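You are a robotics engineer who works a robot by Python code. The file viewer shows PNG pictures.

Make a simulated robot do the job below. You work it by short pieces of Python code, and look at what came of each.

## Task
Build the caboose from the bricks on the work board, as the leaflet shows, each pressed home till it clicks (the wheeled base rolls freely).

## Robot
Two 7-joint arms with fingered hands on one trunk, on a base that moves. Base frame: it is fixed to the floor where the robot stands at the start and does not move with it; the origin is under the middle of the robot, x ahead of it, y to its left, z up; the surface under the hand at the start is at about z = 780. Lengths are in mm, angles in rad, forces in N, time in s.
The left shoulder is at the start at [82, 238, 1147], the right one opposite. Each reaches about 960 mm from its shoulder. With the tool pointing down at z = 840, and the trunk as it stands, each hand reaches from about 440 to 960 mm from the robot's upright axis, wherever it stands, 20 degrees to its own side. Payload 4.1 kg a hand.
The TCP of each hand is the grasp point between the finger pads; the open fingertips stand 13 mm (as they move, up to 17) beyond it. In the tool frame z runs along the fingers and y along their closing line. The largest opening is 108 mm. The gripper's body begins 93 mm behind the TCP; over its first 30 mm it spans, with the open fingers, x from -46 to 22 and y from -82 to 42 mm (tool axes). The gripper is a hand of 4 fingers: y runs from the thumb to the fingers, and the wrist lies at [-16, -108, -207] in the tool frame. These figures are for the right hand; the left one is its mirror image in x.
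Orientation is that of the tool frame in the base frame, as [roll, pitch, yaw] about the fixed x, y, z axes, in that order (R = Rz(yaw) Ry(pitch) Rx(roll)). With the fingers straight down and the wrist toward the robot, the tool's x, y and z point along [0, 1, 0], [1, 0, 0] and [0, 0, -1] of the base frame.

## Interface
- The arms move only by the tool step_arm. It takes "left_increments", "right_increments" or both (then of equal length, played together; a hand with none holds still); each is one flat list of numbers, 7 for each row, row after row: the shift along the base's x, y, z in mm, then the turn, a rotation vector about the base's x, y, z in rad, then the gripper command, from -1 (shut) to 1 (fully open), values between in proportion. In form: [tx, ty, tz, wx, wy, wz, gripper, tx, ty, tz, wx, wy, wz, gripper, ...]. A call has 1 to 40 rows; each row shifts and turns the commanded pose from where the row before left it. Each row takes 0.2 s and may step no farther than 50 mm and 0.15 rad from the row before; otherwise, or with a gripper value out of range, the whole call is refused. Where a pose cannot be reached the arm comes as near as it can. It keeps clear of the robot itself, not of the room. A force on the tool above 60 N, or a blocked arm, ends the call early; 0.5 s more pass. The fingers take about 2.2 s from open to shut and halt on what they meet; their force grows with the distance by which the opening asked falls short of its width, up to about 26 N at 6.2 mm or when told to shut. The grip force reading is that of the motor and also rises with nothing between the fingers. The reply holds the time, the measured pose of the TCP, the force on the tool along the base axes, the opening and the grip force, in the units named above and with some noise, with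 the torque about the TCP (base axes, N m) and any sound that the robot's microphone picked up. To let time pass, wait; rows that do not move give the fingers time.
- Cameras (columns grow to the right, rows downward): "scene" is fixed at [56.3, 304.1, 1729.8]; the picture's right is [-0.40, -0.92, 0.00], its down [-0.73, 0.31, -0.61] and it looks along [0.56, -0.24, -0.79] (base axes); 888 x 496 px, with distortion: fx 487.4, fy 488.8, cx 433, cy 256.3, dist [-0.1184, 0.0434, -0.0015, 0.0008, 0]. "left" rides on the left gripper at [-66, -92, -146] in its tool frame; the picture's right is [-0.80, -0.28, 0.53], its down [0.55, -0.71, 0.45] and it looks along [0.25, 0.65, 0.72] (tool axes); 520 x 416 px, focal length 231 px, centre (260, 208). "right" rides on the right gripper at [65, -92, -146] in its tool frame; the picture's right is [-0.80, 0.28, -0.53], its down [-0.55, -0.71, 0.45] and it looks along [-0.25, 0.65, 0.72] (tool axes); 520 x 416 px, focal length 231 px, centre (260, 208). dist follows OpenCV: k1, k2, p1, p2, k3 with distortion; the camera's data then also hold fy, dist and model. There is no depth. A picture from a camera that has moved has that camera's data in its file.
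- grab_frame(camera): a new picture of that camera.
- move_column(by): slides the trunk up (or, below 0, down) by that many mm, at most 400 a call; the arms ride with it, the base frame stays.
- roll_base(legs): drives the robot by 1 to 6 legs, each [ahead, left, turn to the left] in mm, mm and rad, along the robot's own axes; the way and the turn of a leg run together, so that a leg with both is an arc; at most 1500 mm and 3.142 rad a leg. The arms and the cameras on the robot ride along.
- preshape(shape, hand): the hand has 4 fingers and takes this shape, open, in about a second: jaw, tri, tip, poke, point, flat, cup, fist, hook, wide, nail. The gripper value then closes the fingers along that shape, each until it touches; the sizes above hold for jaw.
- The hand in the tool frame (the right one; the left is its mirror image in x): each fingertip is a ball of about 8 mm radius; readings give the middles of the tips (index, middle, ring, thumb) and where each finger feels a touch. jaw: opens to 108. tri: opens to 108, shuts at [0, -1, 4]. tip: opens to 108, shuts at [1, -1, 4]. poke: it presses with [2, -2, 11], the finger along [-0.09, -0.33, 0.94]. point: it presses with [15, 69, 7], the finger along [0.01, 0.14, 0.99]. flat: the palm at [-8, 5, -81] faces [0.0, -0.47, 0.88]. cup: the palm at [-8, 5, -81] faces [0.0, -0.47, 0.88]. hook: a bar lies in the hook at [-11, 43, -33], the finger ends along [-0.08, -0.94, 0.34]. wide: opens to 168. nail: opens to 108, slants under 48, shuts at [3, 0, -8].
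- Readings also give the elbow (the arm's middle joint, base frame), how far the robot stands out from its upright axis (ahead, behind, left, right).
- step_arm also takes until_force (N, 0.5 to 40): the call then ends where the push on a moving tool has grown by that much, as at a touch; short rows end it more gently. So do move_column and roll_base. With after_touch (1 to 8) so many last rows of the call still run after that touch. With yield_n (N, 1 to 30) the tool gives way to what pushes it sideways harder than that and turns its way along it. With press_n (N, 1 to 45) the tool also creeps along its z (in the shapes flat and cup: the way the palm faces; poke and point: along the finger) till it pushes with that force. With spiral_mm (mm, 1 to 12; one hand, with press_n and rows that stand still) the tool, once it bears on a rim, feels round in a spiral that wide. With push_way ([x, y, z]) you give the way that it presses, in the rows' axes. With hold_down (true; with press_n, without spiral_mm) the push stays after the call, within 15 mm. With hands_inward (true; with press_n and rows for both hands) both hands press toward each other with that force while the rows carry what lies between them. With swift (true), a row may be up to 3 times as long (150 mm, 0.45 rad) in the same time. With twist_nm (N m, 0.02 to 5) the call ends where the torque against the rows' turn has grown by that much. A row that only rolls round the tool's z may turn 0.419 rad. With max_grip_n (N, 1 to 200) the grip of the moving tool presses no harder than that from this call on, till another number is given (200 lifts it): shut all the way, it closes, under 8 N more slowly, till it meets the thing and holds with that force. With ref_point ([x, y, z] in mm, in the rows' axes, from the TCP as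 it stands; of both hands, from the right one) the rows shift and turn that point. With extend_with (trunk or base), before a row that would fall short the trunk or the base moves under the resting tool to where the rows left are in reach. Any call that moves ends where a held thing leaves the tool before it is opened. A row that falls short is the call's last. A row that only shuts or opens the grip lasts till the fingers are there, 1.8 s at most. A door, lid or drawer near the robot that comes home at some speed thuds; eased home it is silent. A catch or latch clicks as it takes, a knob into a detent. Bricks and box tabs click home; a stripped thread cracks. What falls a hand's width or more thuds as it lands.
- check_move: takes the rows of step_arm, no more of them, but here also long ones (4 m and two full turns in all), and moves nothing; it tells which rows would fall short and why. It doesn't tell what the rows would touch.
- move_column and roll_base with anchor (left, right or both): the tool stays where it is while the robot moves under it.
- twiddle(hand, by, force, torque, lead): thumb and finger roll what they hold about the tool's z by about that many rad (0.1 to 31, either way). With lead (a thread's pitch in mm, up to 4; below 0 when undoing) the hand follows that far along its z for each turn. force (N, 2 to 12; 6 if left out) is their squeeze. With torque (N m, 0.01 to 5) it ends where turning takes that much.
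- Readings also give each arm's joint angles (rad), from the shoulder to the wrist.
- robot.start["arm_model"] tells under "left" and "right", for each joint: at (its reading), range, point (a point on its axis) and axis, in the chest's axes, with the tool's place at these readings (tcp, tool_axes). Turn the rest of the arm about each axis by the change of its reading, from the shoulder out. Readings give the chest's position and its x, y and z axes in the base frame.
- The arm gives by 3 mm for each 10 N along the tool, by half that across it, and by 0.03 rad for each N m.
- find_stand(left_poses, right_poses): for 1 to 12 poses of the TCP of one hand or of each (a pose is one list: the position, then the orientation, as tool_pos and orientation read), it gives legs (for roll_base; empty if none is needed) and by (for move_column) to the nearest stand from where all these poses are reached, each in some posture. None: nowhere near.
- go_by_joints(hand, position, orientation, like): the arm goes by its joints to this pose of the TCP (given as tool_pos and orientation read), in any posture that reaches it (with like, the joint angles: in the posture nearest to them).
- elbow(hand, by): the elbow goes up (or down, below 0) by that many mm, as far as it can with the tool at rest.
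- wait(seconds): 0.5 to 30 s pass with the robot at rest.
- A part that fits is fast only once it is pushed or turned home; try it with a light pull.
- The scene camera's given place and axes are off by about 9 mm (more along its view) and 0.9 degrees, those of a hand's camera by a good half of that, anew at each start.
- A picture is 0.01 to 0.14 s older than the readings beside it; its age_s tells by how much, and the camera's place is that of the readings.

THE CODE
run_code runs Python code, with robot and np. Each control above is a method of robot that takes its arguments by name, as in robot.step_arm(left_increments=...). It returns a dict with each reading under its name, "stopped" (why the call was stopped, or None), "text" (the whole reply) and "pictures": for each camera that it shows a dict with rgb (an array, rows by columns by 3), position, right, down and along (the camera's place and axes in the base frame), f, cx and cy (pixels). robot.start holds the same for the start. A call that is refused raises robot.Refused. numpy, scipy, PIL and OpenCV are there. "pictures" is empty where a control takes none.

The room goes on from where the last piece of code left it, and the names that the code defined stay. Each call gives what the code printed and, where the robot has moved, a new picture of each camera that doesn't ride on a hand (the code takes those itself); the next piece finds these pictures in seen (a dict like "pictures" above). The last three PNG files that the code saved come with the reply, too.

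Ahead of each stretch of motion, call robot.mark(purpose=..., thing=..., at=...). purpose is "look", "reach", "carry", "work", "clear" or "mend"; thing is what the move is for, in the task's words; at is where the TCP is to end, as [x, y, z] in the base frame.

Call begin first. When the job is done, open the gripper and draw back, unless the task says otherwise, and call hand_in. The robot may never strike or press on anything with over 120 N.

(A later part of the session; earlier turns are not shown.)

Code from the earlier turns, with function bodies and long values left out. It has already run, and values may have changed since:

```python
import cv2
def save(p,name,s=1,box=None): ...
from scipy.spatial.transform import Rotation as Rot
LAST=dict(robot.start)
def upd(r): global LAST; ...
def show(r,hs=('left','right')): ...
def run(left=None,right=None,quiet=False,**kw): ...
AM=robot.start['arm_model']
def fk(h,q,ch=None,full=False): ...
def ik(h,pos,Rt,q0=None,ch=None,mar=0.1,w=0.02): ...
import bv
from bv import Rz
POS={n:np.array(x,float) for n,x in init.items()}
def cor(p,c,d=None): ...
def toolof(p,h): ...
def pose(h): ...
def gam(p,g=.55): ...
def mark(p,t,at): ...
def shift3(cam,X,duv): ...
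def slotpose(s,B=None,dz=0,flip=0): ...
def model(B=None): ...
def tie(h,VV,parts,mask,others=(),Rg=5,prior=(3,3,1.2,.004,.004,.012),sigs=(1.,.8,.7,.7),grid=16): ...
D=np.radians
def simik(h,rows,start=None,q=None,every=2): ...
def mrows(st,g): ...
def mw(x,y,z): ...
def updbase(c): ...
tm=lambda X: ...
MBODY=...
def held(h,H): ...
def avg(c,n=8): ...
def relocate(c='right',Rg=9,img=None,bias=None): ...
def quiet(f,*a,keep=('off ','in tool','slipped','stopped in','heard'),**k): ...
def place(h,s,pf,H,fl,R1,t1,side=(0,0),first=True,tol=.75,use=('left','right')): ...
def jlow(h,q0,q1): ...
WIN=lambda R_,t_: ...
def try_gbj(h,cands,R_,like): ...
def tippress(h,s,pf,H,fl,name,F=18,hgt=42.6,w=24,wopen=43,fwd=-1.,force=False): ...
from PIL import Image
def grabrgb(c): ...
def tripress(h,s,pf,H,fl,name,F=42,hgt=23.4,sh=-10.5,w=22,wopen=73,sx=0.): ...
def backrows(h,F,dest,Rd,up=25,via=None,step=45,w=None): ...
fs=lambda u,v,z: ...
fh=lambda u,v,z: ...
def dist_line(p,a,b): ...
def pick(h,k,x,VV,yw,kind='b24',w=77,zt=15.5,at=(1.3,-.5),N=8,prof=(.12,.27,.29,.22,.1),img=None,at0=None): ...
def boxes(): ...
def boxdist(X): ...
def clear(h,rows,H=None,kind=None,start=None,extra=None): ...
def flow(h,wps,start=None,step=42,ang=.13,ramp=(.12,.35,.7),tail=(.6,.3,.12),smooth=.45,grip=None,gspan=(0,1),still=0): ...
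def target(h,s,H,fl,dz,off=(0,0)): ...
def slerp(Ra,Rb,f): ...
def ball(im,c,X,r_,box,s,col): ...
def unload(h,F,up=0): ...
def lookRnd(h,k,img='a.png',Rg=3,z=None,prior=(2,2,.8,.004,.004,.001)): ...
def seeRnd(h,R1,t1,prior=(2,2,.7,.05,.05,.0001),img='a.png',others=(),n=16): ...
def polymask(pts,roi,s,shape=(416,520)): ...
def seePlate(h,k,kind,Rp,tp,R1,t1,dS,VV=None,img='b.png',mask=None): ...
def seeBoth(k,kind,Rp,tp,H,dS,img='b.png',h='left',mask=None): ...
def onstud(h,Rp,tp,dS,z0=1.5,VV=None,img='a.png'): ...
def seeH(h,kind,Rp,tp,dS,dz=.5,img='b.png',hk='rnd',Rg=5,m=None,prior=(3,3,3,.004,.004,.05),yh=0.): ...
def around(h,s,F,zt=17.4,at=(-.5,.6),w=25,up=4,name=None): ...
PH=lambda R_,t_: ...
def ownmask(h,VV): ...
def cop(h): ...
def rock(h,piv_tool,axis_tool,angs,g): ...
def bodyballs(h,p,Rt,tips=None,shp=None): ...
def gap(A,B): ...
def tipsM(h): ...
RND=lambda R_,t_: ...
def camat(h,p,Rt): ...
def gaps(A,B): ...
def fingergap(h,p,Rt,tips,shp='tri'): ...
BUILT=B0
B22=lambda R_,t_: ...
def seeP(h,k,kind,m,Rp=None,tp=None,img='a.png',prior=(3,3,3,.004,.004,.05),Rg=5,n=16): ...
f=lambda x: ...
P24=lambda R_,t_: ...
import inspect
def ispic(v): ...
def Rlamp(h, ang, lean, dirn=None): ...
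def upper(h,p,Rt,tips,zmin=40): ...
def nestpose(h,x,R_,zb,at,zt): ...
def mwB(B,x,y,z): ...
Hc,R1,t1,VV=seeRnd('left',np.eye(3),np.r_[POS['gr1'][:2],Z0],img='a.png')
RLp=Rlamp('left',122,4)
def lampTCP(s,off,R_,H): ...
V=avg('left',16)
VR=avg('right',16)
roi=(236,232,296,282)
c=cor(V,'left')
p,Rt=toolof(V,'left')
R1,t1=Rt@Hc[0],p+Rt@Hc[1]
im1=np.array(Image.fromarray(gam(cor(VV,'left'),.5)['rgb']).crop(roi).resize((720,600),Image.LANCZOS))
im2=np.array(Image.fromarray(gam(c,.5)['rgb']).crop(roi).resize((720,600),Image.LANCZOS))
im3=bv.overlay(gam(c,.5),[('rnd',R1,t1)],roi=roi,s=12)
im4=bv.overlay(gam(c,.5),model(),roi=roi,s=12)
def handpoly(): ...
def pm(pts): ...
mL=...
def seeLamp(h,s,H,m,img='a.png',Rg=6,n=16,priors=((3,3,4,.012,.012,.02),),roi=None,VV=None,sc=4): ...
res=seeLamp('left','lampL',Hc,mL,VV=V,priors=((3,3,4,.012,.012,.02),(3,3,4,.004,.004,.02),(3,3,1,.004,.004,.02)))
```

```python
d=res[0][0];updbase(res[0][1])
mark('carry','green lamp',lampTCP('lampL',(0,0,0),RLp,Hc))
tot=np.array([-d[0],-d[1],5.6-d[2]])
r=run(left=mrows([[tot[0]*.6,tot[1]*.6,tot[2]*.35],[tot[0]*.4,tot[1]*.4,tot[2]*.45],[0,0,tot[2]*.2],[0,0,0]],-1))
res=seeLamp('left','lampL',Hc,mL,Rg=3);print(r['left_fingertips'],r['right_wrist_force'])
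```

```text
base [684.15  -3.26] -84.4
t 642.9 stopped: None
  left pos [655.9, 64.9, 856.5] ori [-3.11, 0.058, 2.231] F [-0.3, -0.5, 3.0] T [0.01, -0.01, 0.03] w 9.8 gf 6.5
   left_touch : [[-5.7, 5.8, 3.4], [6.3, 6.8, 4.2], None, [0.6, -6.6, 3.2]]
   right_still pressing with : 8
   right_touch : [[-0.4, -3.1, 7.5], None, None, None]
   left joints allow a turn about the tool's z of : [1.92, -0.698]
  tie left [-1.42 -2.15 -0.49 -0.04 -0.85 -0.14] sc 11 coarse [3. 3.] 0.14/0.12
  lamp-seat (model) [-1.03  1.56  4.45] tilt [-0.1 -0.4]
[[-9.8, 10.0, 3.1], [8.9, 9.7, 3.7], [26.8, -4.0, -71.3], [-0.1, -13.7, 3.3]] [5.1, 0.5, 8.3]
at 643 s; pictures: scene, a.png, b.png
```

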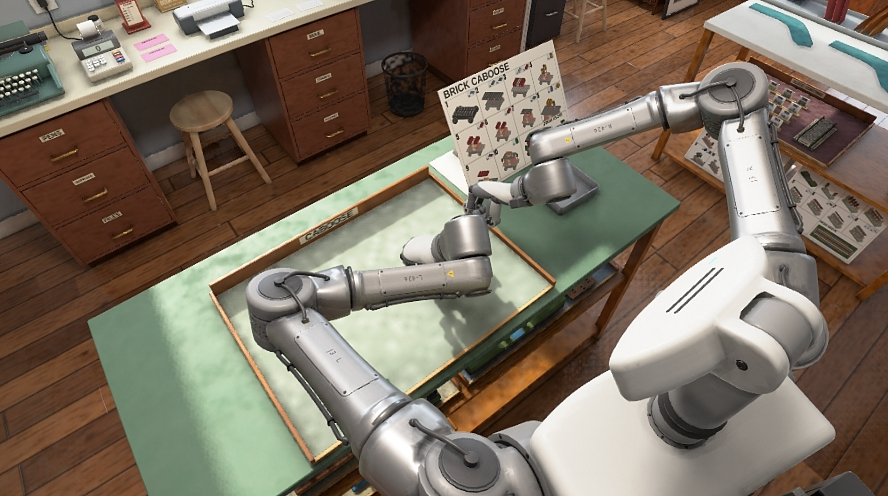

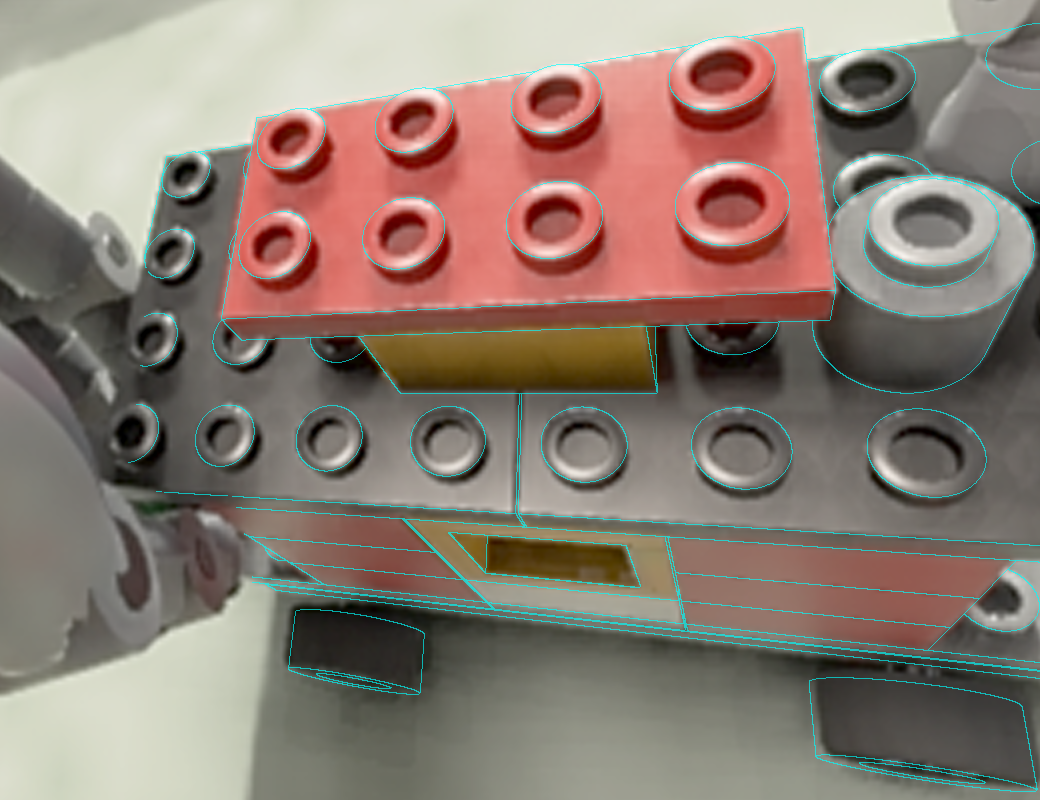

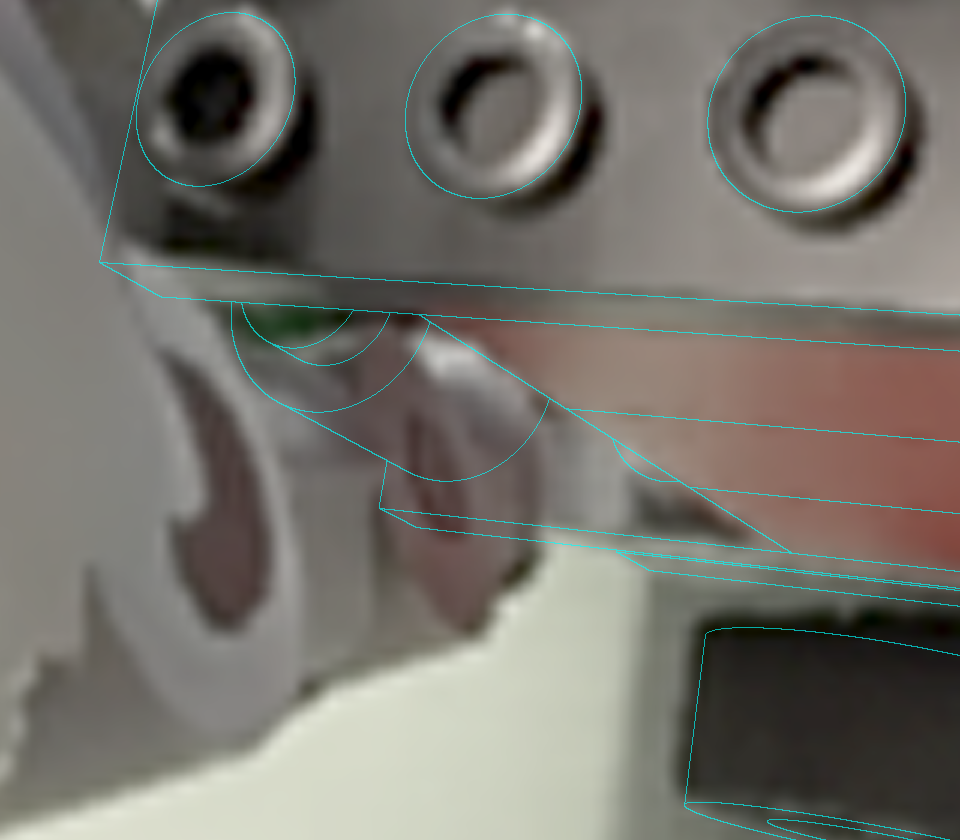

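```python
for k,v in LAST.items():
    if any(s in k for s in('pos','orient','force','torque','touch','joint angles','elbow','chest','fingertips')): print(k,v)
print(pose('right')[0],pose('left')[0],'earlier right',toolof(VR,'right')[0])
VR2=avg('right',16);V2_=avg('left',16)
save(np.hstack([gam(VR,.8)['rgb'],gam(VR2,.8)['rgb']]),'a.png',1.6);save(gam(V2_,.8),'b.png',2);save(avg('scene',8),'c.png',5,(380,150,600,320))
```

```text
left_tool_pos [655.9, 64.9, 856.5]
left_orientation [-3.11, 0.058, 2.231]
left_wrist_force [-0.3, -0.5, 3.0]
left_ft_torque [0.01, -0.01, 0.03]
left_grip_force 6.5
left_fingertips [[-9.8, 10.0, 3.1], [8.9, 9.7, 3.7], [26.8, -4.0, -71.3], [-0.1, -13.7, 3.3]]
left_joint angles [1.3, 0.663, -1.477, 2.096, 0.84, -1.806, 2.375]
left_elbow [508.8, 362.4, 1101.3]
right_tool_pos [701.6, -55.9, 905.6]
right_orientation [3.045, -0.436, 1.873]
right_wrist_force [5.1, 0.5, 8.3]
right_ft_torque [0.01, -0.01, -0.04]
right_grip_force 0.1
right_fingertips [[3.1, -3.3, 2.5], [-9.7, -4.0, -51.0], [-27.3, -8.0, -59.9], [5.8, -3.4, -43.5]]
right_joint angles [1.773, 0.941, -1.972, 1.749, -2.073, 0.264, -1.597]
right_elbow [475.3, -412.0, 1284.7]
chest position [68.1, -0.4, 1146.8]
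chest axes [[1.0, -0.0018, -0.0044], [0.0018, 1.0, 0.0002], [0.0044, -0.0002, 1.0]]
left_mean force [0.03, 0.1, 0.21]
right_mean force [-0.4, -0.22, 8.12]
left_touch [[-5.7, 5.8, 3.4], [6.3, 6.8, 4.2], None, [0.6, -6.6, 3.2]]
the left tool went since the first touch [-3.4, 0.5, -0.7]
right_touch [[-0.4, -3.1, 7.5], None, None, None]
[701.29 -56.6  903.68] [654.11  63.63 854.11] earlier right [701.31 -57.52 906.03]
at 643 s; pictures: a.png, b.png, c.png
```

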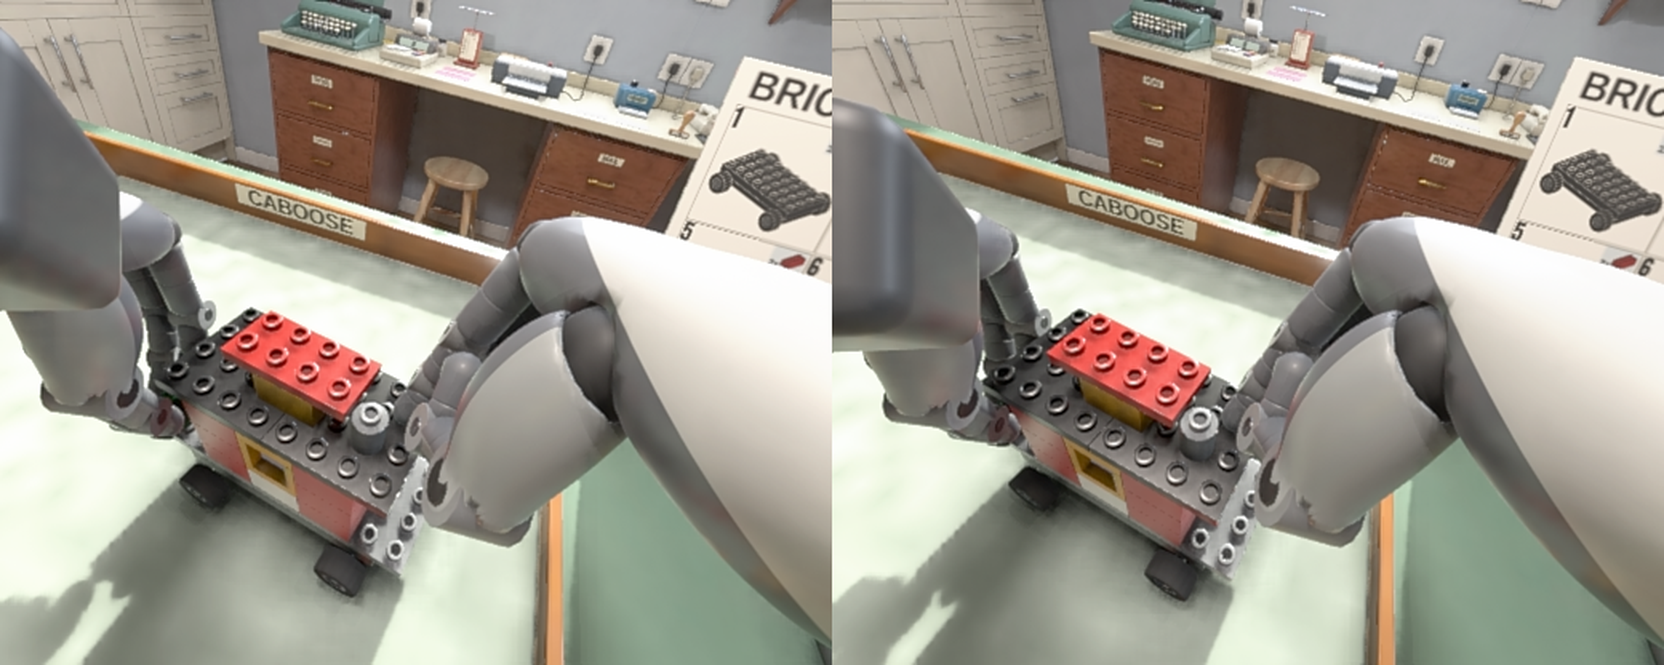

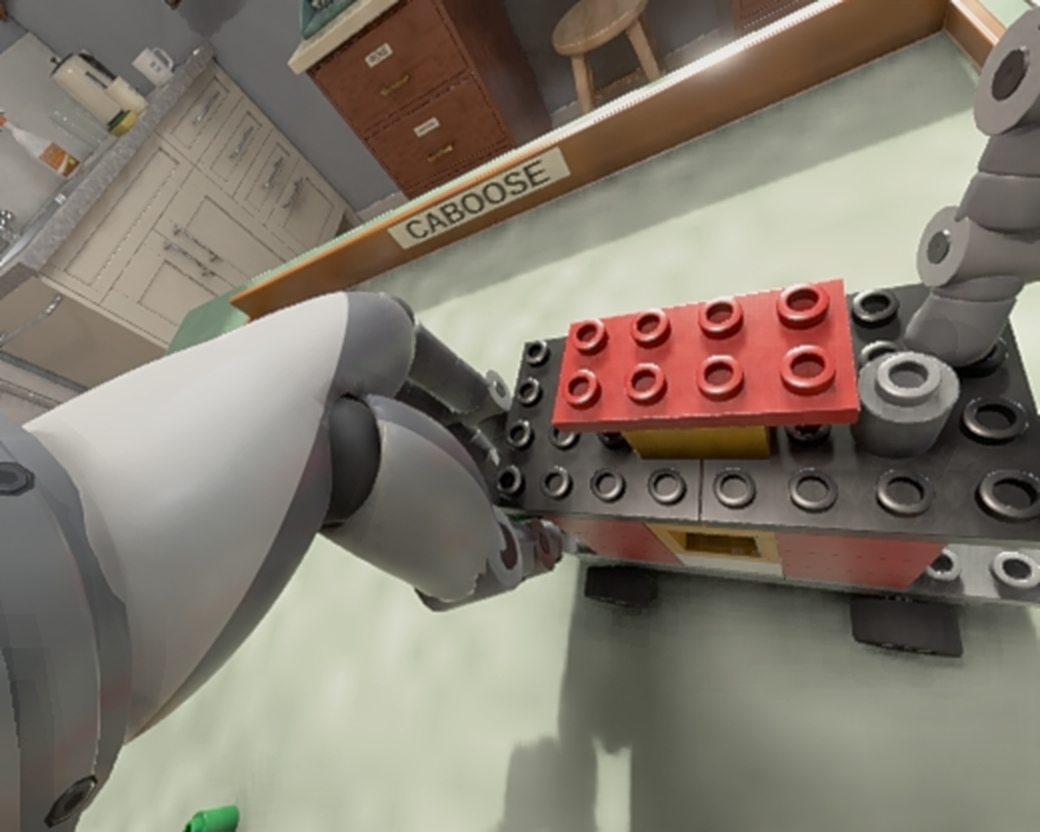

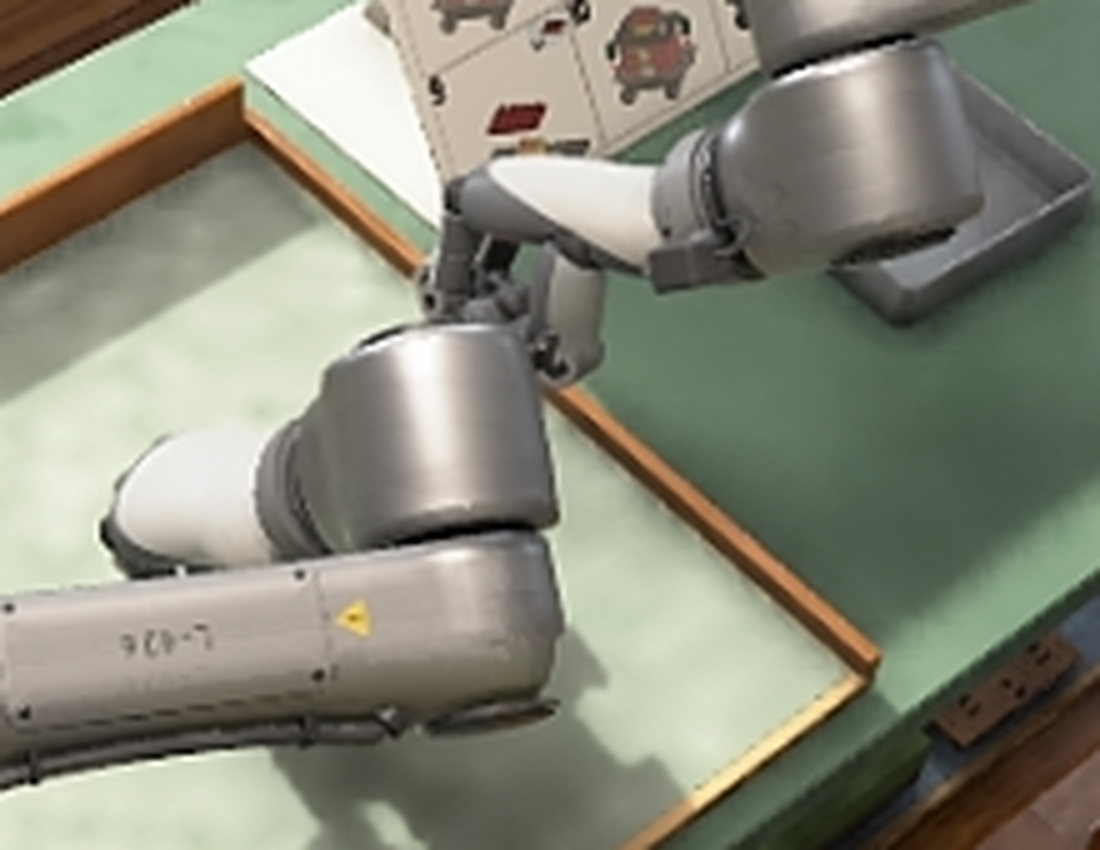

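```python
r=upd(robot.wait(seconds=.5));show(r);print(r['right_fingertips'],r['left_fingertips'],r['chest position'])
res=seeLamp('left','lampL',Hc,mL,Rg=3,img=None)
print(pose('right')[0],pose('left')[0])
```

```text
t 643.5 stopped: None
  left pos [655.9, 64.9, 856.8] ori [-3.11, 0.058, 2.231] F [-0.1, -0.7, 2.2] T [0.01, 0.01, -0.04] w 8.2 gf 7.5
  right pos [701.5, -55.8, 905.6] ori [3.045, -0.436, 1.873] F [5.7, 0.8, 8.5] T [0.03, 0.01, -0.06] w 0.1 gf 0.1
   left_mean force : [0.23, -0.23, 2.36]
   left_touch : [[-5.1, 6.0, 4.4], [5.6, 5.9, 4.0], None, [0.2, -7.3, 2.9]]
   right_mean force : [5.31, 0.92, 7.69]
   right_still pressing with : 8
   right_touch : [[-0.2, -4.3, 8.0], None, None, None]
[[3.2, -4.5, 2.1], [-9.7, -4.0, -51.0], [-27.3, -8.0, -59.9], [5.8, -3.4, -43.5]] [[-8.8, 11.1, 3.9], [8.3, 11.4, 3.9], [26.8, -4.0, -71.3], [0.3, -12.6, 2.7]] [67.9, -0.4, 1146.8]
  tie left [-1.45 -2.19 -0.55 -0.02 -0.88 -0.19] sc 11 coarse [3. 3.] 0.13/0.12
  lamp-seat (model) [-1.11  1.75  4.5 ] tilt [-0.1 -0.4]
[701.29 -56.42 903.99] [654.34  63.74 854.13]
at 644 s; pictures: scene
```

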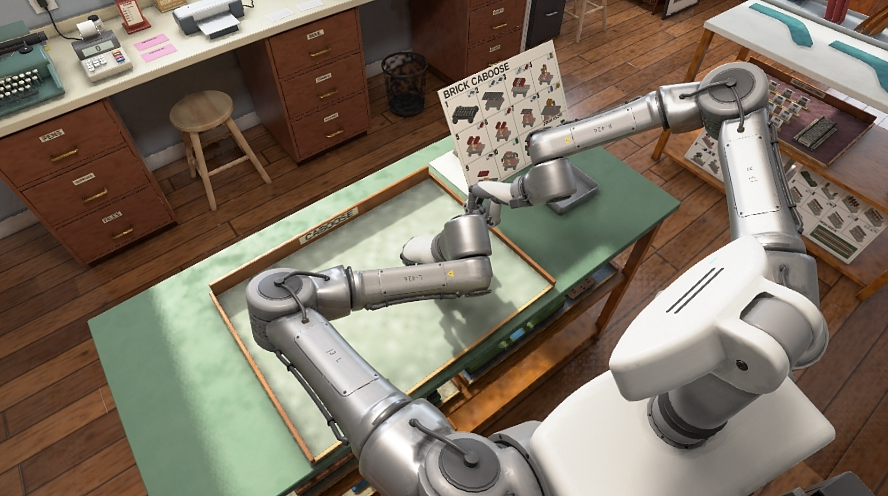

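```python
mark('work','caboose roof (hold the car down)',pose('right')[0]+[3,0,1])
r=run(right=[[1.5,.25,.8,0,0,0,1],[1.3,.25,.6,0,0,0,1],[0,0,0,0,0,0,1],[0,0,0,0,0,0,1],[0,0,0,0,0,0,1]],press_n=4,push_way=[0,0,-1],hold_down=True,max_grip_n=200)
print(r['right_fingertips'],r['left_fingertips'],r['left_wrist_force'])
res=seeLamp('left','lampL',Hc,mL,Rg=3)
print(pose('right')[0],pose('left')[0])
```

```text
t 645.1 stopped: None
  right pos [702.1, -55.6, 904.1] ori [3.047, -0.437, 1.874] F [-0.7, -1.1, 6.5] T [0.02, 0.02, 0.02] w 0.1 gf 0.0
   left_mean force : [0.29, 0.01, -0.19]
   left_touch : [[-5.3, 6.4, 4.1], [6.0, 5.3, 4.1], None, [0.3, -6.9, 2.7]]
   right_mean force : [-0.61, -0.42, 3.77]
   right_still pressing with : 4
   right_touch : [[-3.4, 0.2, 9.4], None, None, None]
   right joints allow a turn about the tool's z of : [6.283, -2.793]
[[3.7, -3.2, 2.9], [-9.7, -4.0, -51.0], [-27.3, -8.0, -59.9], [6.5, -4.6, -43.3]] [[-9.0, 10.4, 4.6], [8.3, 11.4, 3.9], [26.8, -4.0, -71.3], [0.3, -12.6, 2.7]] [0.7, 0.9, -0.4]
  tie left [-1.65 -2.21 -1.33  0.28 -0.61 -0.6 ] sc 17 coarse [3. 3.] 0.06/0.05
  lamp-seat (model) [-0.9   1.22  4.25] tilt [ 0.1 -0.7]
[702.17 -55.6  903.87] [653.98  63.84 853.6 ]
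at 645 s; pictures: scene, a.png, b.png
```

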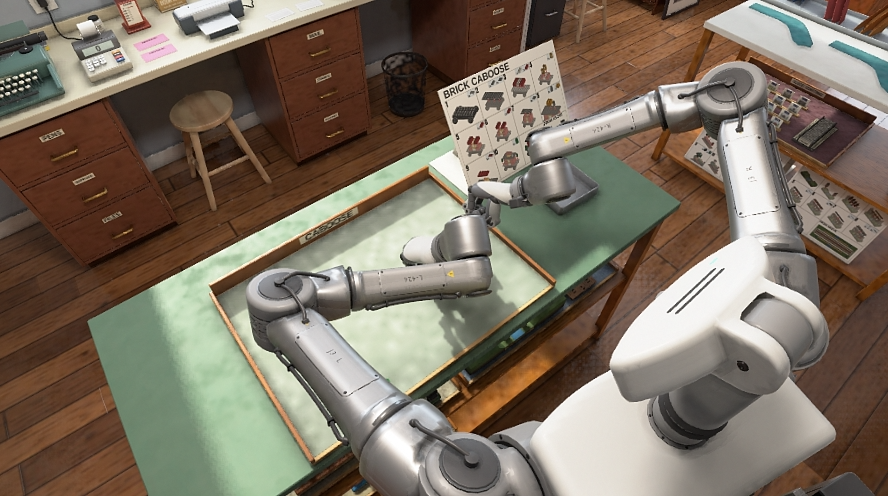

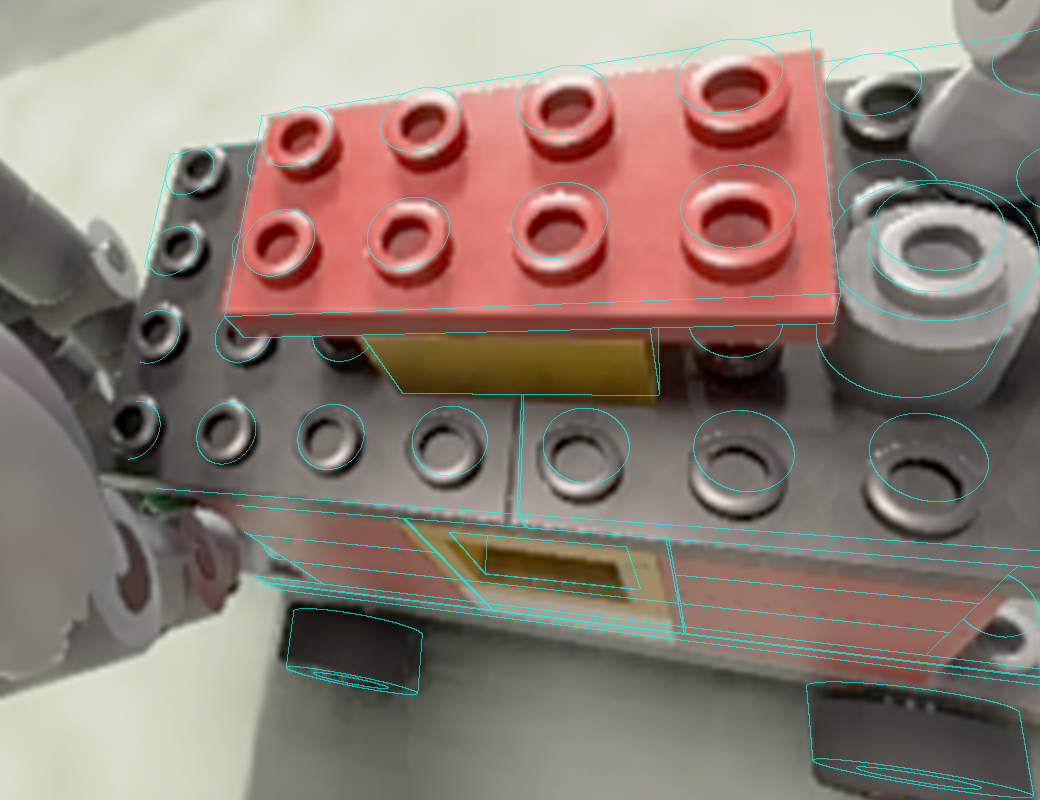

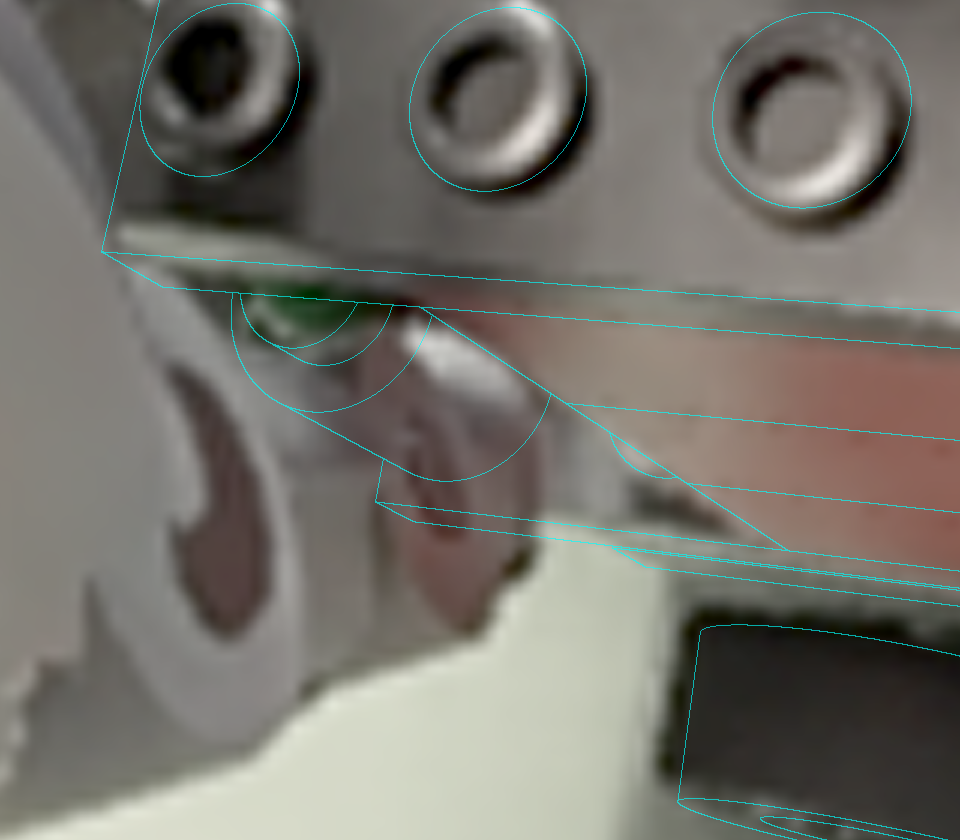

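```python
V=avg('left',20)
def refit(h,VV,m,yaws=(-4,-2.5,-1,0,1.5),pivot=(-30,0)):
    B0=POS['base'].copy();best=None;cam=cor(VV,h)
    for a in yaws:
        B=B0.copy();B[2]+=D(a);pv=np.r_[pivot,0];B[:2]=B0[:2]+(Rz(B0[2])@pv-Rz(B[2])@pv)[:2]
        d,s1,s2=bv.coarse(cam,model(B),[],m,8);print('   yaw',a,d,round(s1,2))
        if best is None or s1>best[0]: best=(s1,B,d)
    POS['base']=best[1];POS['base'][:2]+=shift3(cam,mw(0,0,70),best[2])[:2]
    for i in range(2): updbase(tie(h,VV,model(),m,Rg=0,prior=(3,3,2,.008,.008,.03),sigs=(2,1.5,1.2,1,.8,.7)))
refit('left',V,mL)
res=seeLamp('left','lampL',Hc,mL,Rg=0,VV=V)
roi=(236,232,296,282)
im1=np.array(Image.fromarray(gam(cor(VV,'left'),.5)['rgb']).crop(roi).resize((720,600),Image.LANCZOS))
im2=np.array(Image.fromarray(gam(cor(V,'left'),.4)['rgb']).crop(roi).resize((720,600),Image.LANCZOS))
save(np.hstack([im1,im2]),'c.png')
```

```text
yaw -4 [7. 3.] 0.3
   yaw -2.5 [6. 6.] 0.24
   yaw -1 [5. 6.] 0.1
   yaw 0 [2. 4.] 0.06
   yaw 1.5 [ 1. -2.] 0.04
  tie left [ 0.49  1.06 -1.13 -0.16  0.07  0.75] sc 12 
  base [680.79  -6.19] -87.6
  tie left [ 0.    0.04 -1.16 -0.11  0.08  0.04] sc 12 
  base [680.79  -6.15] -87.6
  tie left [ 0.01 -0.01 -1.17 -0.12  0.11 -0.03] sc 11 
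  lamp-seat (model) [-0.62  0.13  4.23] tilt [ 0.9 -0.3]
at 645 s; pictures: a.png, b.png, c.png
```

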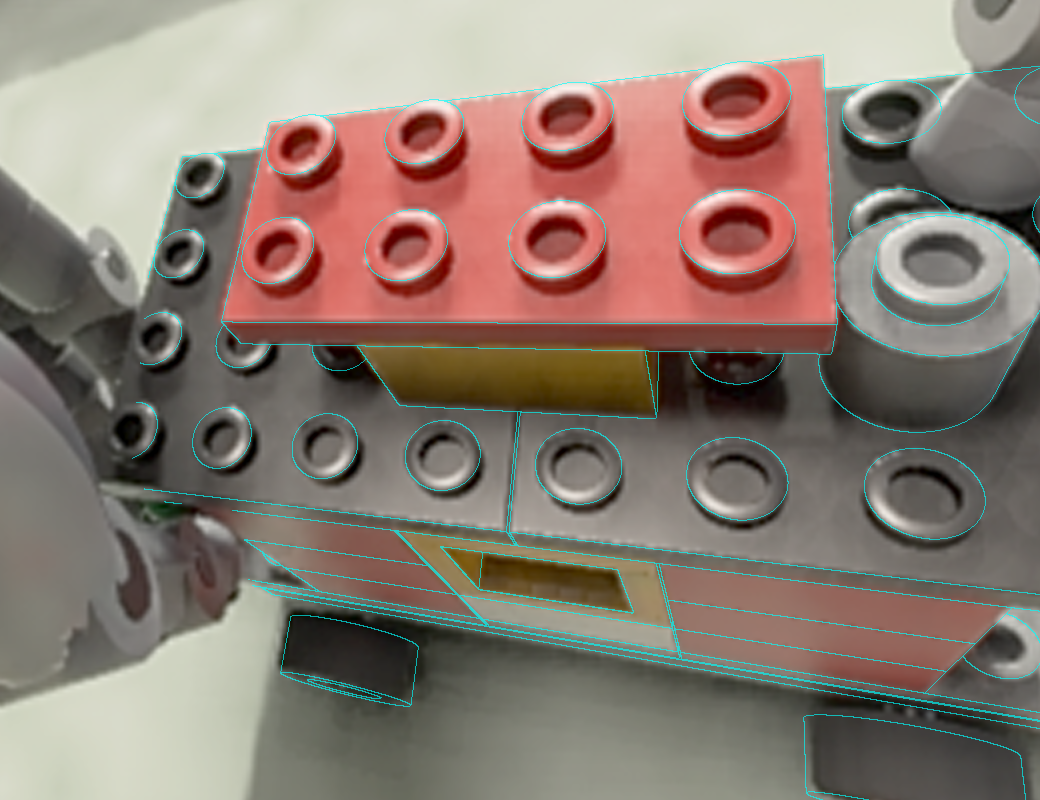

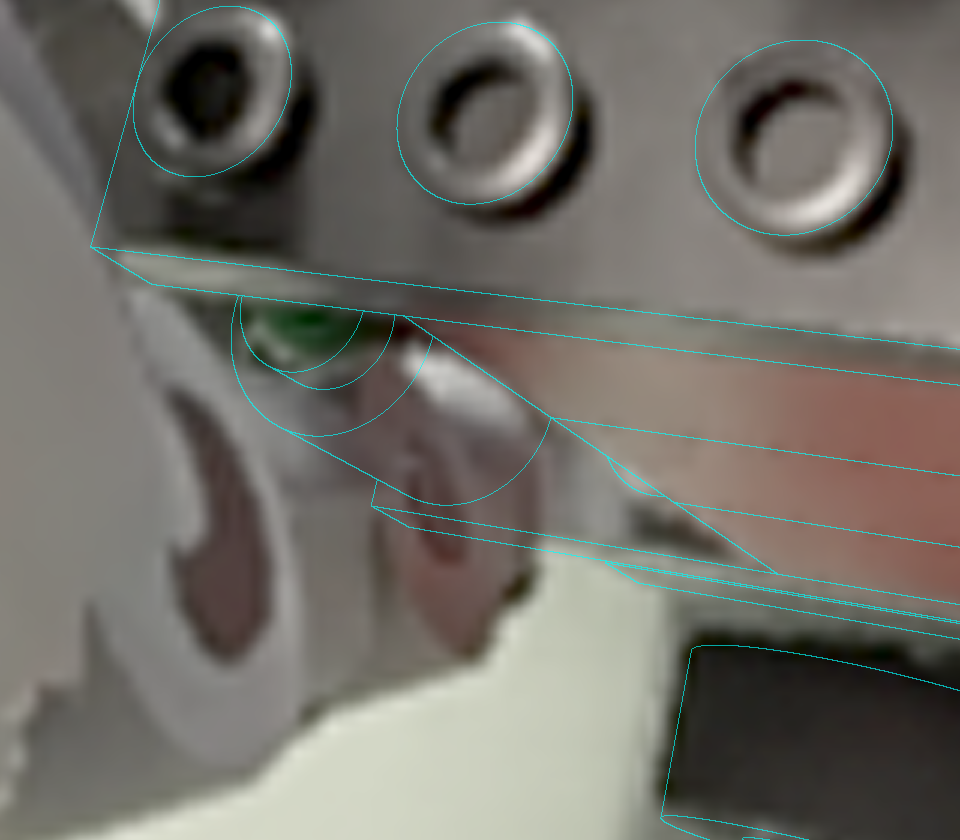

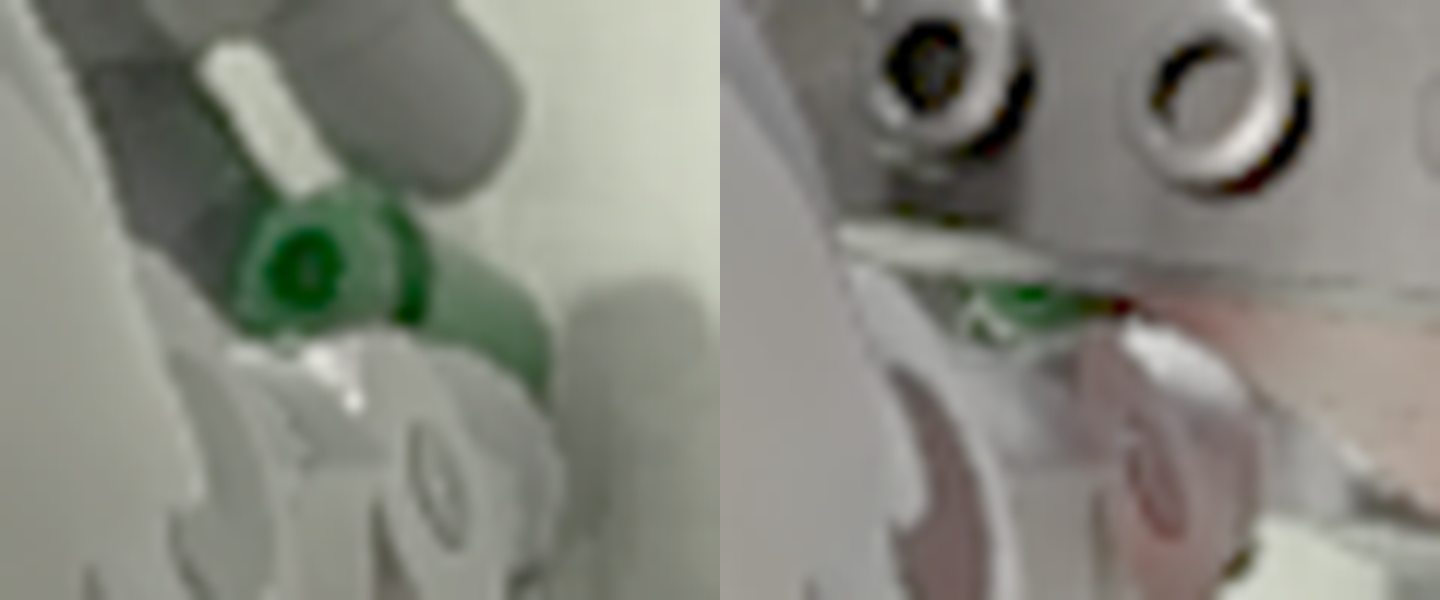

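```python
mark('work','green lamp (press home)',lampTCP('lampL',(0,0,0),RLp,Hc))
rows=mrows([[.55,-.12,0]]+[[0,0,0]]*7,-1)
r=run(left=rows,press_n=7,push_way=[0,0,-1])
print(r['left_fingertips'],r['right_wrist_force'],r.get('heard'))
res=seeLamp('left','lampL',Hc,mL,Rg=4)
```

```text
t 647.3 stopped: None
  left pos [653.2, 65.2, 850.1] ori [-3.112, 0.061, 2.233] F [-1.5, 0.3, 6.2] T [0.01, 0.03, 0.02] w 7.8 gf 6.9
   left_mean force : [-0.2, 0.26, 4.61]
   left_touch : [[-5.2, 5.3, 4.3], [6.0, 6.6, 6.9], None, [-0.2, -6.8, 2.5]]
   right_mean force : [-2.86, -0.6, 4.36]
   right_still pressing with : 4
   right_touch : [[1.5, 4.7, 10.9], None, None, None]
   left joints allow a turn about the tool's z of : [1.92, -0.698]
   heard : click
[[-10.5, 9.4, 4.4], [9.9, 10.9, 4.2], [26.8, -4.0, -71.3], [0.3, -12.6, 2.7]] [-2.7, -1.4, 5.0] click
  tie left [ 1.08  0.26 -0.1  -0.12  0.05  0.89] sc 11 coarse [ 0. -3.] 0.29/0.16
  lamp-seat (model) [-0.18 -0.34 -0.71] tilt [ 1.  -0.3]
at 647 s; pictures: scene, a.png, b.png
```

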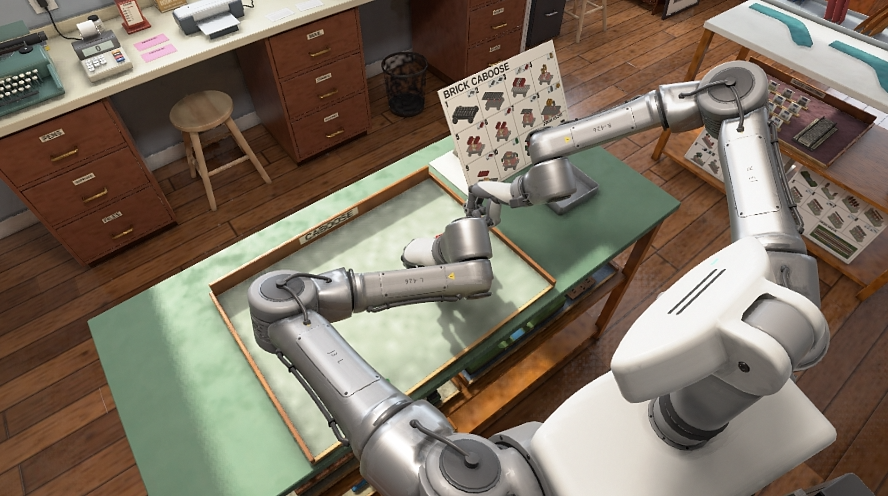

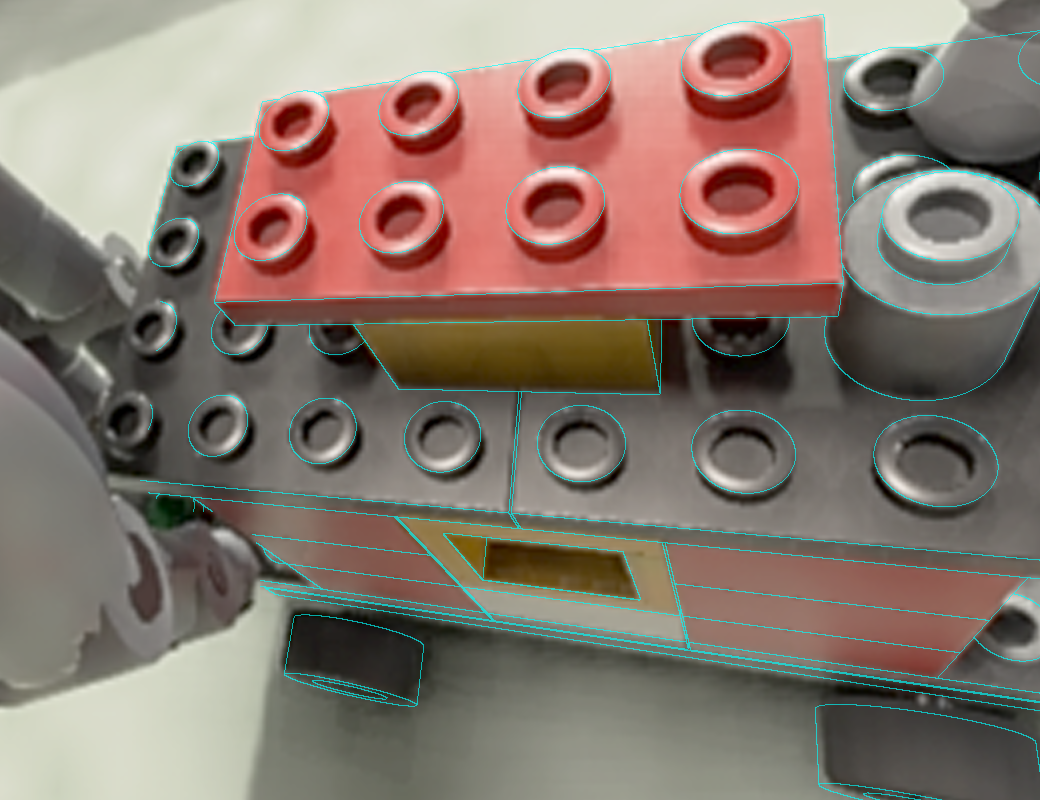

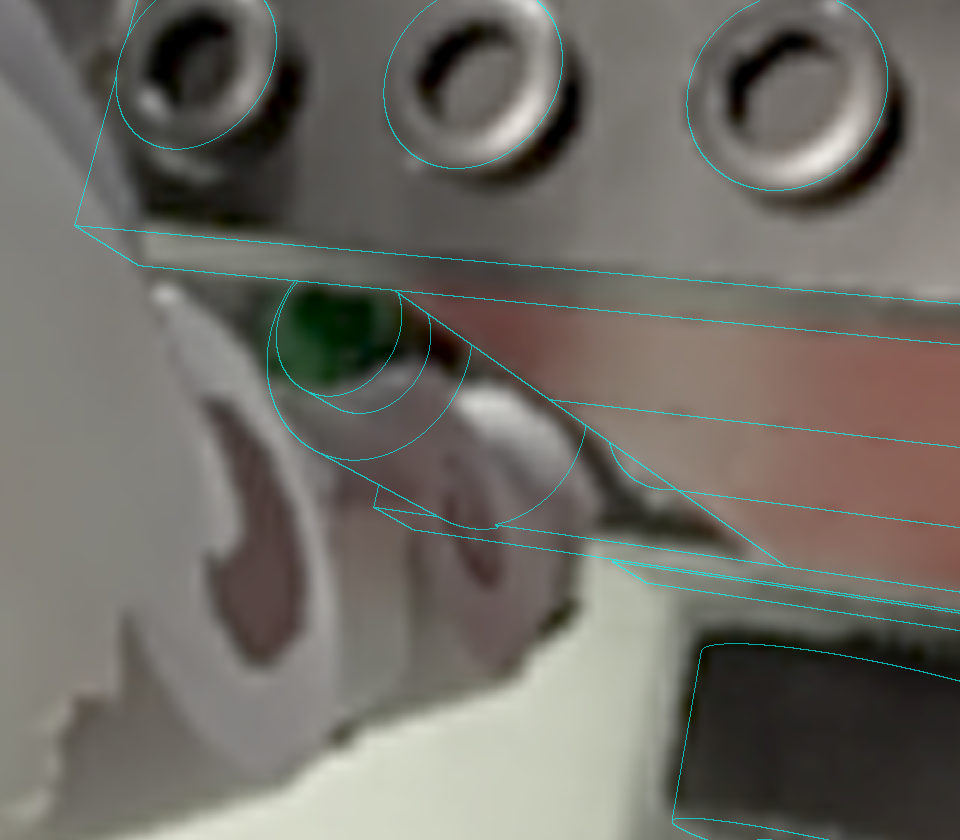

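```python
BUILT.append('lampL');updbase(res[0][1])
tipsR=np.array([[9.8,10,3.5],[-8.9,9.7,3.7],[-26.8,-4,-68],[0.1,-13.5,3.2]])
tipsRo=np.array([[10.4,21.6,3.4],[-10,21.8,3.8],[-27.2,-8.3,-59.7],[-.8,-23,3.2]])
Rs,ts=slotpose('lampR');qr=np.array(LAST['right_joint angles']);rg=np.array(AM['right']['range']);print(rg.round(2))
def losblocked(cam,pt):
    X=tm(np.array([cam+(pt-cam)*u for u in np.linspace(0,.93,200)]));return boxdist(X).min().round(1)
for ang in (95,102,108,114):
    for lean in (0,4,8):
        R_=Rlamp('right',ang,lean);p_=ts+[0,0,14.3]-R_@[.5,0,4]
        q=ik('right',p_,R_,qr);m=np.minimum(q[0]-rg[:,0],rg[:,1]-q[0]).min()
        print(ang,lean,'upper',upper('right',p_,R_,tipsR,45),'low',upper('right',p_,R_,tipsR,24),'open',upper('right',p_,R_,tipsRo,24)[0],'los',losblocked(p_+R_@[65,-92,-146],ts+[0,0,12]),'ik %.1f m %.2f'%(q[1],m))
```

```text
base [681.83  -5.88] -86.7
[[-1.15  2.97]
 [-0.4   2.57]
 [-2.57  2.57]
 [ 0.03  2.51]
 [-2.86  2.86]
 [-2.01  2.01]
 [-3.    3.  ]]
95 0 upper (np.float64(-2.5), [-3.0, -43.0, -53.0]) low (np.float64(-2.5), [-3.0, -43.0, -53.0]) open -1.4 los 0.0 ik 0.0 m 0.48
95 4 upper (np.float64(1.1), [-2.0, -40.0, -41.0]) low (np.float64(1.1), [-2.0, -40.0, -41.0]) open 2.3 los 0.0 ik 0.0 m 0.51
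95 8 upper (np.float64(4.2), [-2.0, -40.0, -41.0]) low (np.float64(4.2), [-2.0, -40.0, -41.0]) open 4.7 los 0.0 ik 0.0 m 0.54
102 0 upper (np.float64(2.5), [-3.0, -43.0, -53.0]) low (np.float64(2.5), [10.0, 13.0, 0.0]) open 4.1 los 0.0 ik 0.0 m 0.47
102 4 upper (np.float64(5.8), [-1.0, -38.0, -36.0]) low (np.float64(2.8), [10.0, 13.0, 0.0]) open 4.8 los 0.0 ik 0.0 m 0.49
102 8 upper (np.float64(6.4), [10.0, 28.0, -36.0]) low (np.float64(3.0), [10.0, 12.0, 2.0]) open 4.3 los 0.0 ik 0.0 m 0.52
108 0 upper (np.float64(3.8), [10.0, 24.0, -22.0]) low (np.float64(1.0), [10.0, 16.0, -3.0]) open 4.4 los 0.0 ik 0.0 m 0.43
108 4 upper (np.float64(4.8), [10.0, 28.0, -36.0]) low (np.float64(1.4), [10.0, 15.0, -2.0]) open 3.5 los 0.0 ik 0.0 m 0.45
108 8 upper (np.float64(4.7), [10.0, 28.0, -36.0]) low (np.float64(1.8), [10.0, 15.0, -2.0]) open 3.7 los 3.5 ik 0.0 m 0.47
114 0 upper (np.float64(1.2), [10.0, 24.0, -22.0]) low (np.float64(-0.8), [10.0, 18.0, -5.0]) open 1.8 los 0.0 ik 0.0 m 0.37
114 4 upper (np.float64(2.2), [10.0, 24.0, -22.0]) low (np.float64(-0.2), [10.0, 16.0, -3.0]) open 0.9 los 3.7 ik 0.0 m 0.37
114 8 upper (np.float64(2.7), [10.0, 28.0, -36.0]) low (np.float64(0.4), [10.0, 16.0, -3.0]) open 1.1 los 7.5 ik 0.0 m 0.39
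at 647 s; pictures: none, as the robot has not moved
```

```python
RRp=Rlamp('right',103,6);yawR=POS['base'][2]+D(103);print(np.degrees(yawR))
def segd(a0,a1,b0,b1):
    A_=a0+np.linspace(0,1,14)[:,None]*(a1-a0);B_=b0+np.linspace(0,1,14)[:,None]*(b1-b0);return np.linalg.norm(A_[:,None]-B_[None],axis=2).min()
def armballs(h,q,p,Rt,tips=None,shp=None):
    pts=fk(h,q,None,True)[2];C_,r_=bodyballs(h,p,Rt,tips,shp);E=[]
    for a,b,ra in((pts[1],pts[3],62),(pts[3],pts[5],55)):
        E+=[(a+(b-a)*u,ra) for u in np.linspace(0,1,10)]
    return np.vstack([C_,[e[0] for e in E]]),np.r_[r_,[e[1] for e in E]]
def sim2(A,B,startL=None,startR=None,qL=None,qR=None,tL=None,tR=None):
    (pl,Rl)=startL or pose('left');(pr_,Rr_)=startR or pose('right');qL=np.array(LAST['left_joint angles'] if qL is None else qL);qR=np.array(LAST['right_joint angles'] if qR is None else qR);o=[];ms=[];cl=[]
    for a_,b_ in zip(A,B):
        pl=pl+a_[:3];Rl=Rot.from_rotvec(a_[3:6]).as_matrix()@Rl;pr_=pr_+b_[:3];Rr_=Rot.from_rotvec(b_[3:6]).as_matrix()@Rr_
        qL,eL,_=ik('left',pl,Rl,qL);qR,eR,_=ik('right',pr_,Rr_,qR);LB=armballs('left',qL,pl,Rl,tL,'tri' if tL is not None else None);RB=armballs('right',qR,pr_,Rr_,tR,'tri' if tR is not None else None)
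        o.append(round(gap(LB,RB)));cl.append((round((boxdist(tm(LB[0]))-LB[1]).min()),round((boxdist(tm(RB[0]))-RB[1]).min())));ms.append(max(eL,eR))
    mg=lambda h,q:np.minimum(q-np.array(AM[h]['range'])[:,0],np.array(AM[h]['range'])[:,1]-q).min()
    print('  arms gap',o);print('  to car L',[c[0] for c in cl]);print('  to car R',[c[1] for c in cl]);print('  worst ik %.1f'%max(ms),'qL',qL.round(2),'%.2f'%mg('left',qL),'qR',qR.round(2),'%.2f'%mg('right',qR))
    return (pl,Rl),(pr_,Rr_),qL,qR
for yw in (16,30,45,60,75):
    R_=Rz(D(yw)-yawR)@RRp;q=qr.copy();p0,R0r=pose('right')
    rows=flow('right',[(np.array([560,-60,940.]),Rz(D(min(yw,30))-yawR)@RRp),(np.array([471,234,870.]),R_),(np.array([471,234,811.]),R_)])
    print(yw,end=' ');(P_,_),q=simik('right',rows,every=0);print('    elbow',fk('right',q,None,True)[2][3].round(),'wrist',fk('right',q,None,True)[2][5].round())
    print('   ',robot.check_move(right_increments=[float(x) for x in rows.ravel()])['text'][:200].replace('\n',' '))
```

```text
16.31102885056417
16   end q [ 1.85 -0.01 -1.72  1.7  -2.2   1.18 -1.02] margin 0.39 max step 0.17
    elbow [ 495.  -64. 1220.] wrist [ 368.  165. 1016.]
    right hand would fall short: row 7, 8, 9, 10, 11, 12, 13, 14 (row 7: the arm would meet the other arm; short by 21.0 mm and 0.0 rad; another posture of the arm reaches the last pose; with extend_with 
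30   end q [ 1.84  0.05 -1.74  1.74 -2.27  1.01 -1.2 ] margin 0.45 max step 0.12
    elbow [ 505.  -87. 1225.] wrist [ 387.  144. 1016.]
    right hand would fall short: row 7, 8, 9, 10, 11, 12, 13, 14 (row 7: the arm would meet the other arm; short by 26.0 mm and 0.0 rad; another posture of the arm reaches the last pose; with extend_with 
45   end q [ 1.83  0.11 -1.77  1.75 -2.29  0.8  -1.43] margin 0.51 max step 0.12
    elbow [ 513. -109. 1229.] wrist [ 413.  126. 1016.]
    right hand would fall short: row 7, 8, 9, 10, 11, 12, 13, 14 (row 7: the arm would meet the other arm; short by 26.0 mm and 0.017 rad; another posture of the arm reaches the last pose; with extend_wit
60   end q [ 1.85  0.14 -1.83  1.7  -2.21  0.53 -1.71] margin 0.55 max step 0.12
    elbow [ 514. -119. 1240.] wrist [ 442.  116. 1016.]
    right hand would fall short: row 7, 8, 9, 10, 11, 12, 13, 14 (row 7: the arm would meet the other arm; short by 28.0 mm and 0.052 rad; the last pose is in reach with the trunk moved by 50.0 mm; with e
75   end q [ 2.02  0.07 -2.03  1.61 -2.04  0.12 -1.9 ] margin 0.48 max step 0.18
    elbow [ 488.  -81. 1285.] wrist [ 473.  114. 1016.]
    right hand would fall short: row 7, 8, 9, 10, 11, 12, 13, 14 (row 7: the arm would meet the other arm; short by 28.0 mm and 0.07 rad; the last pose is in reach with the trunk moved by 100.0 mm; with e
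at 647 s; pictures: scene
```

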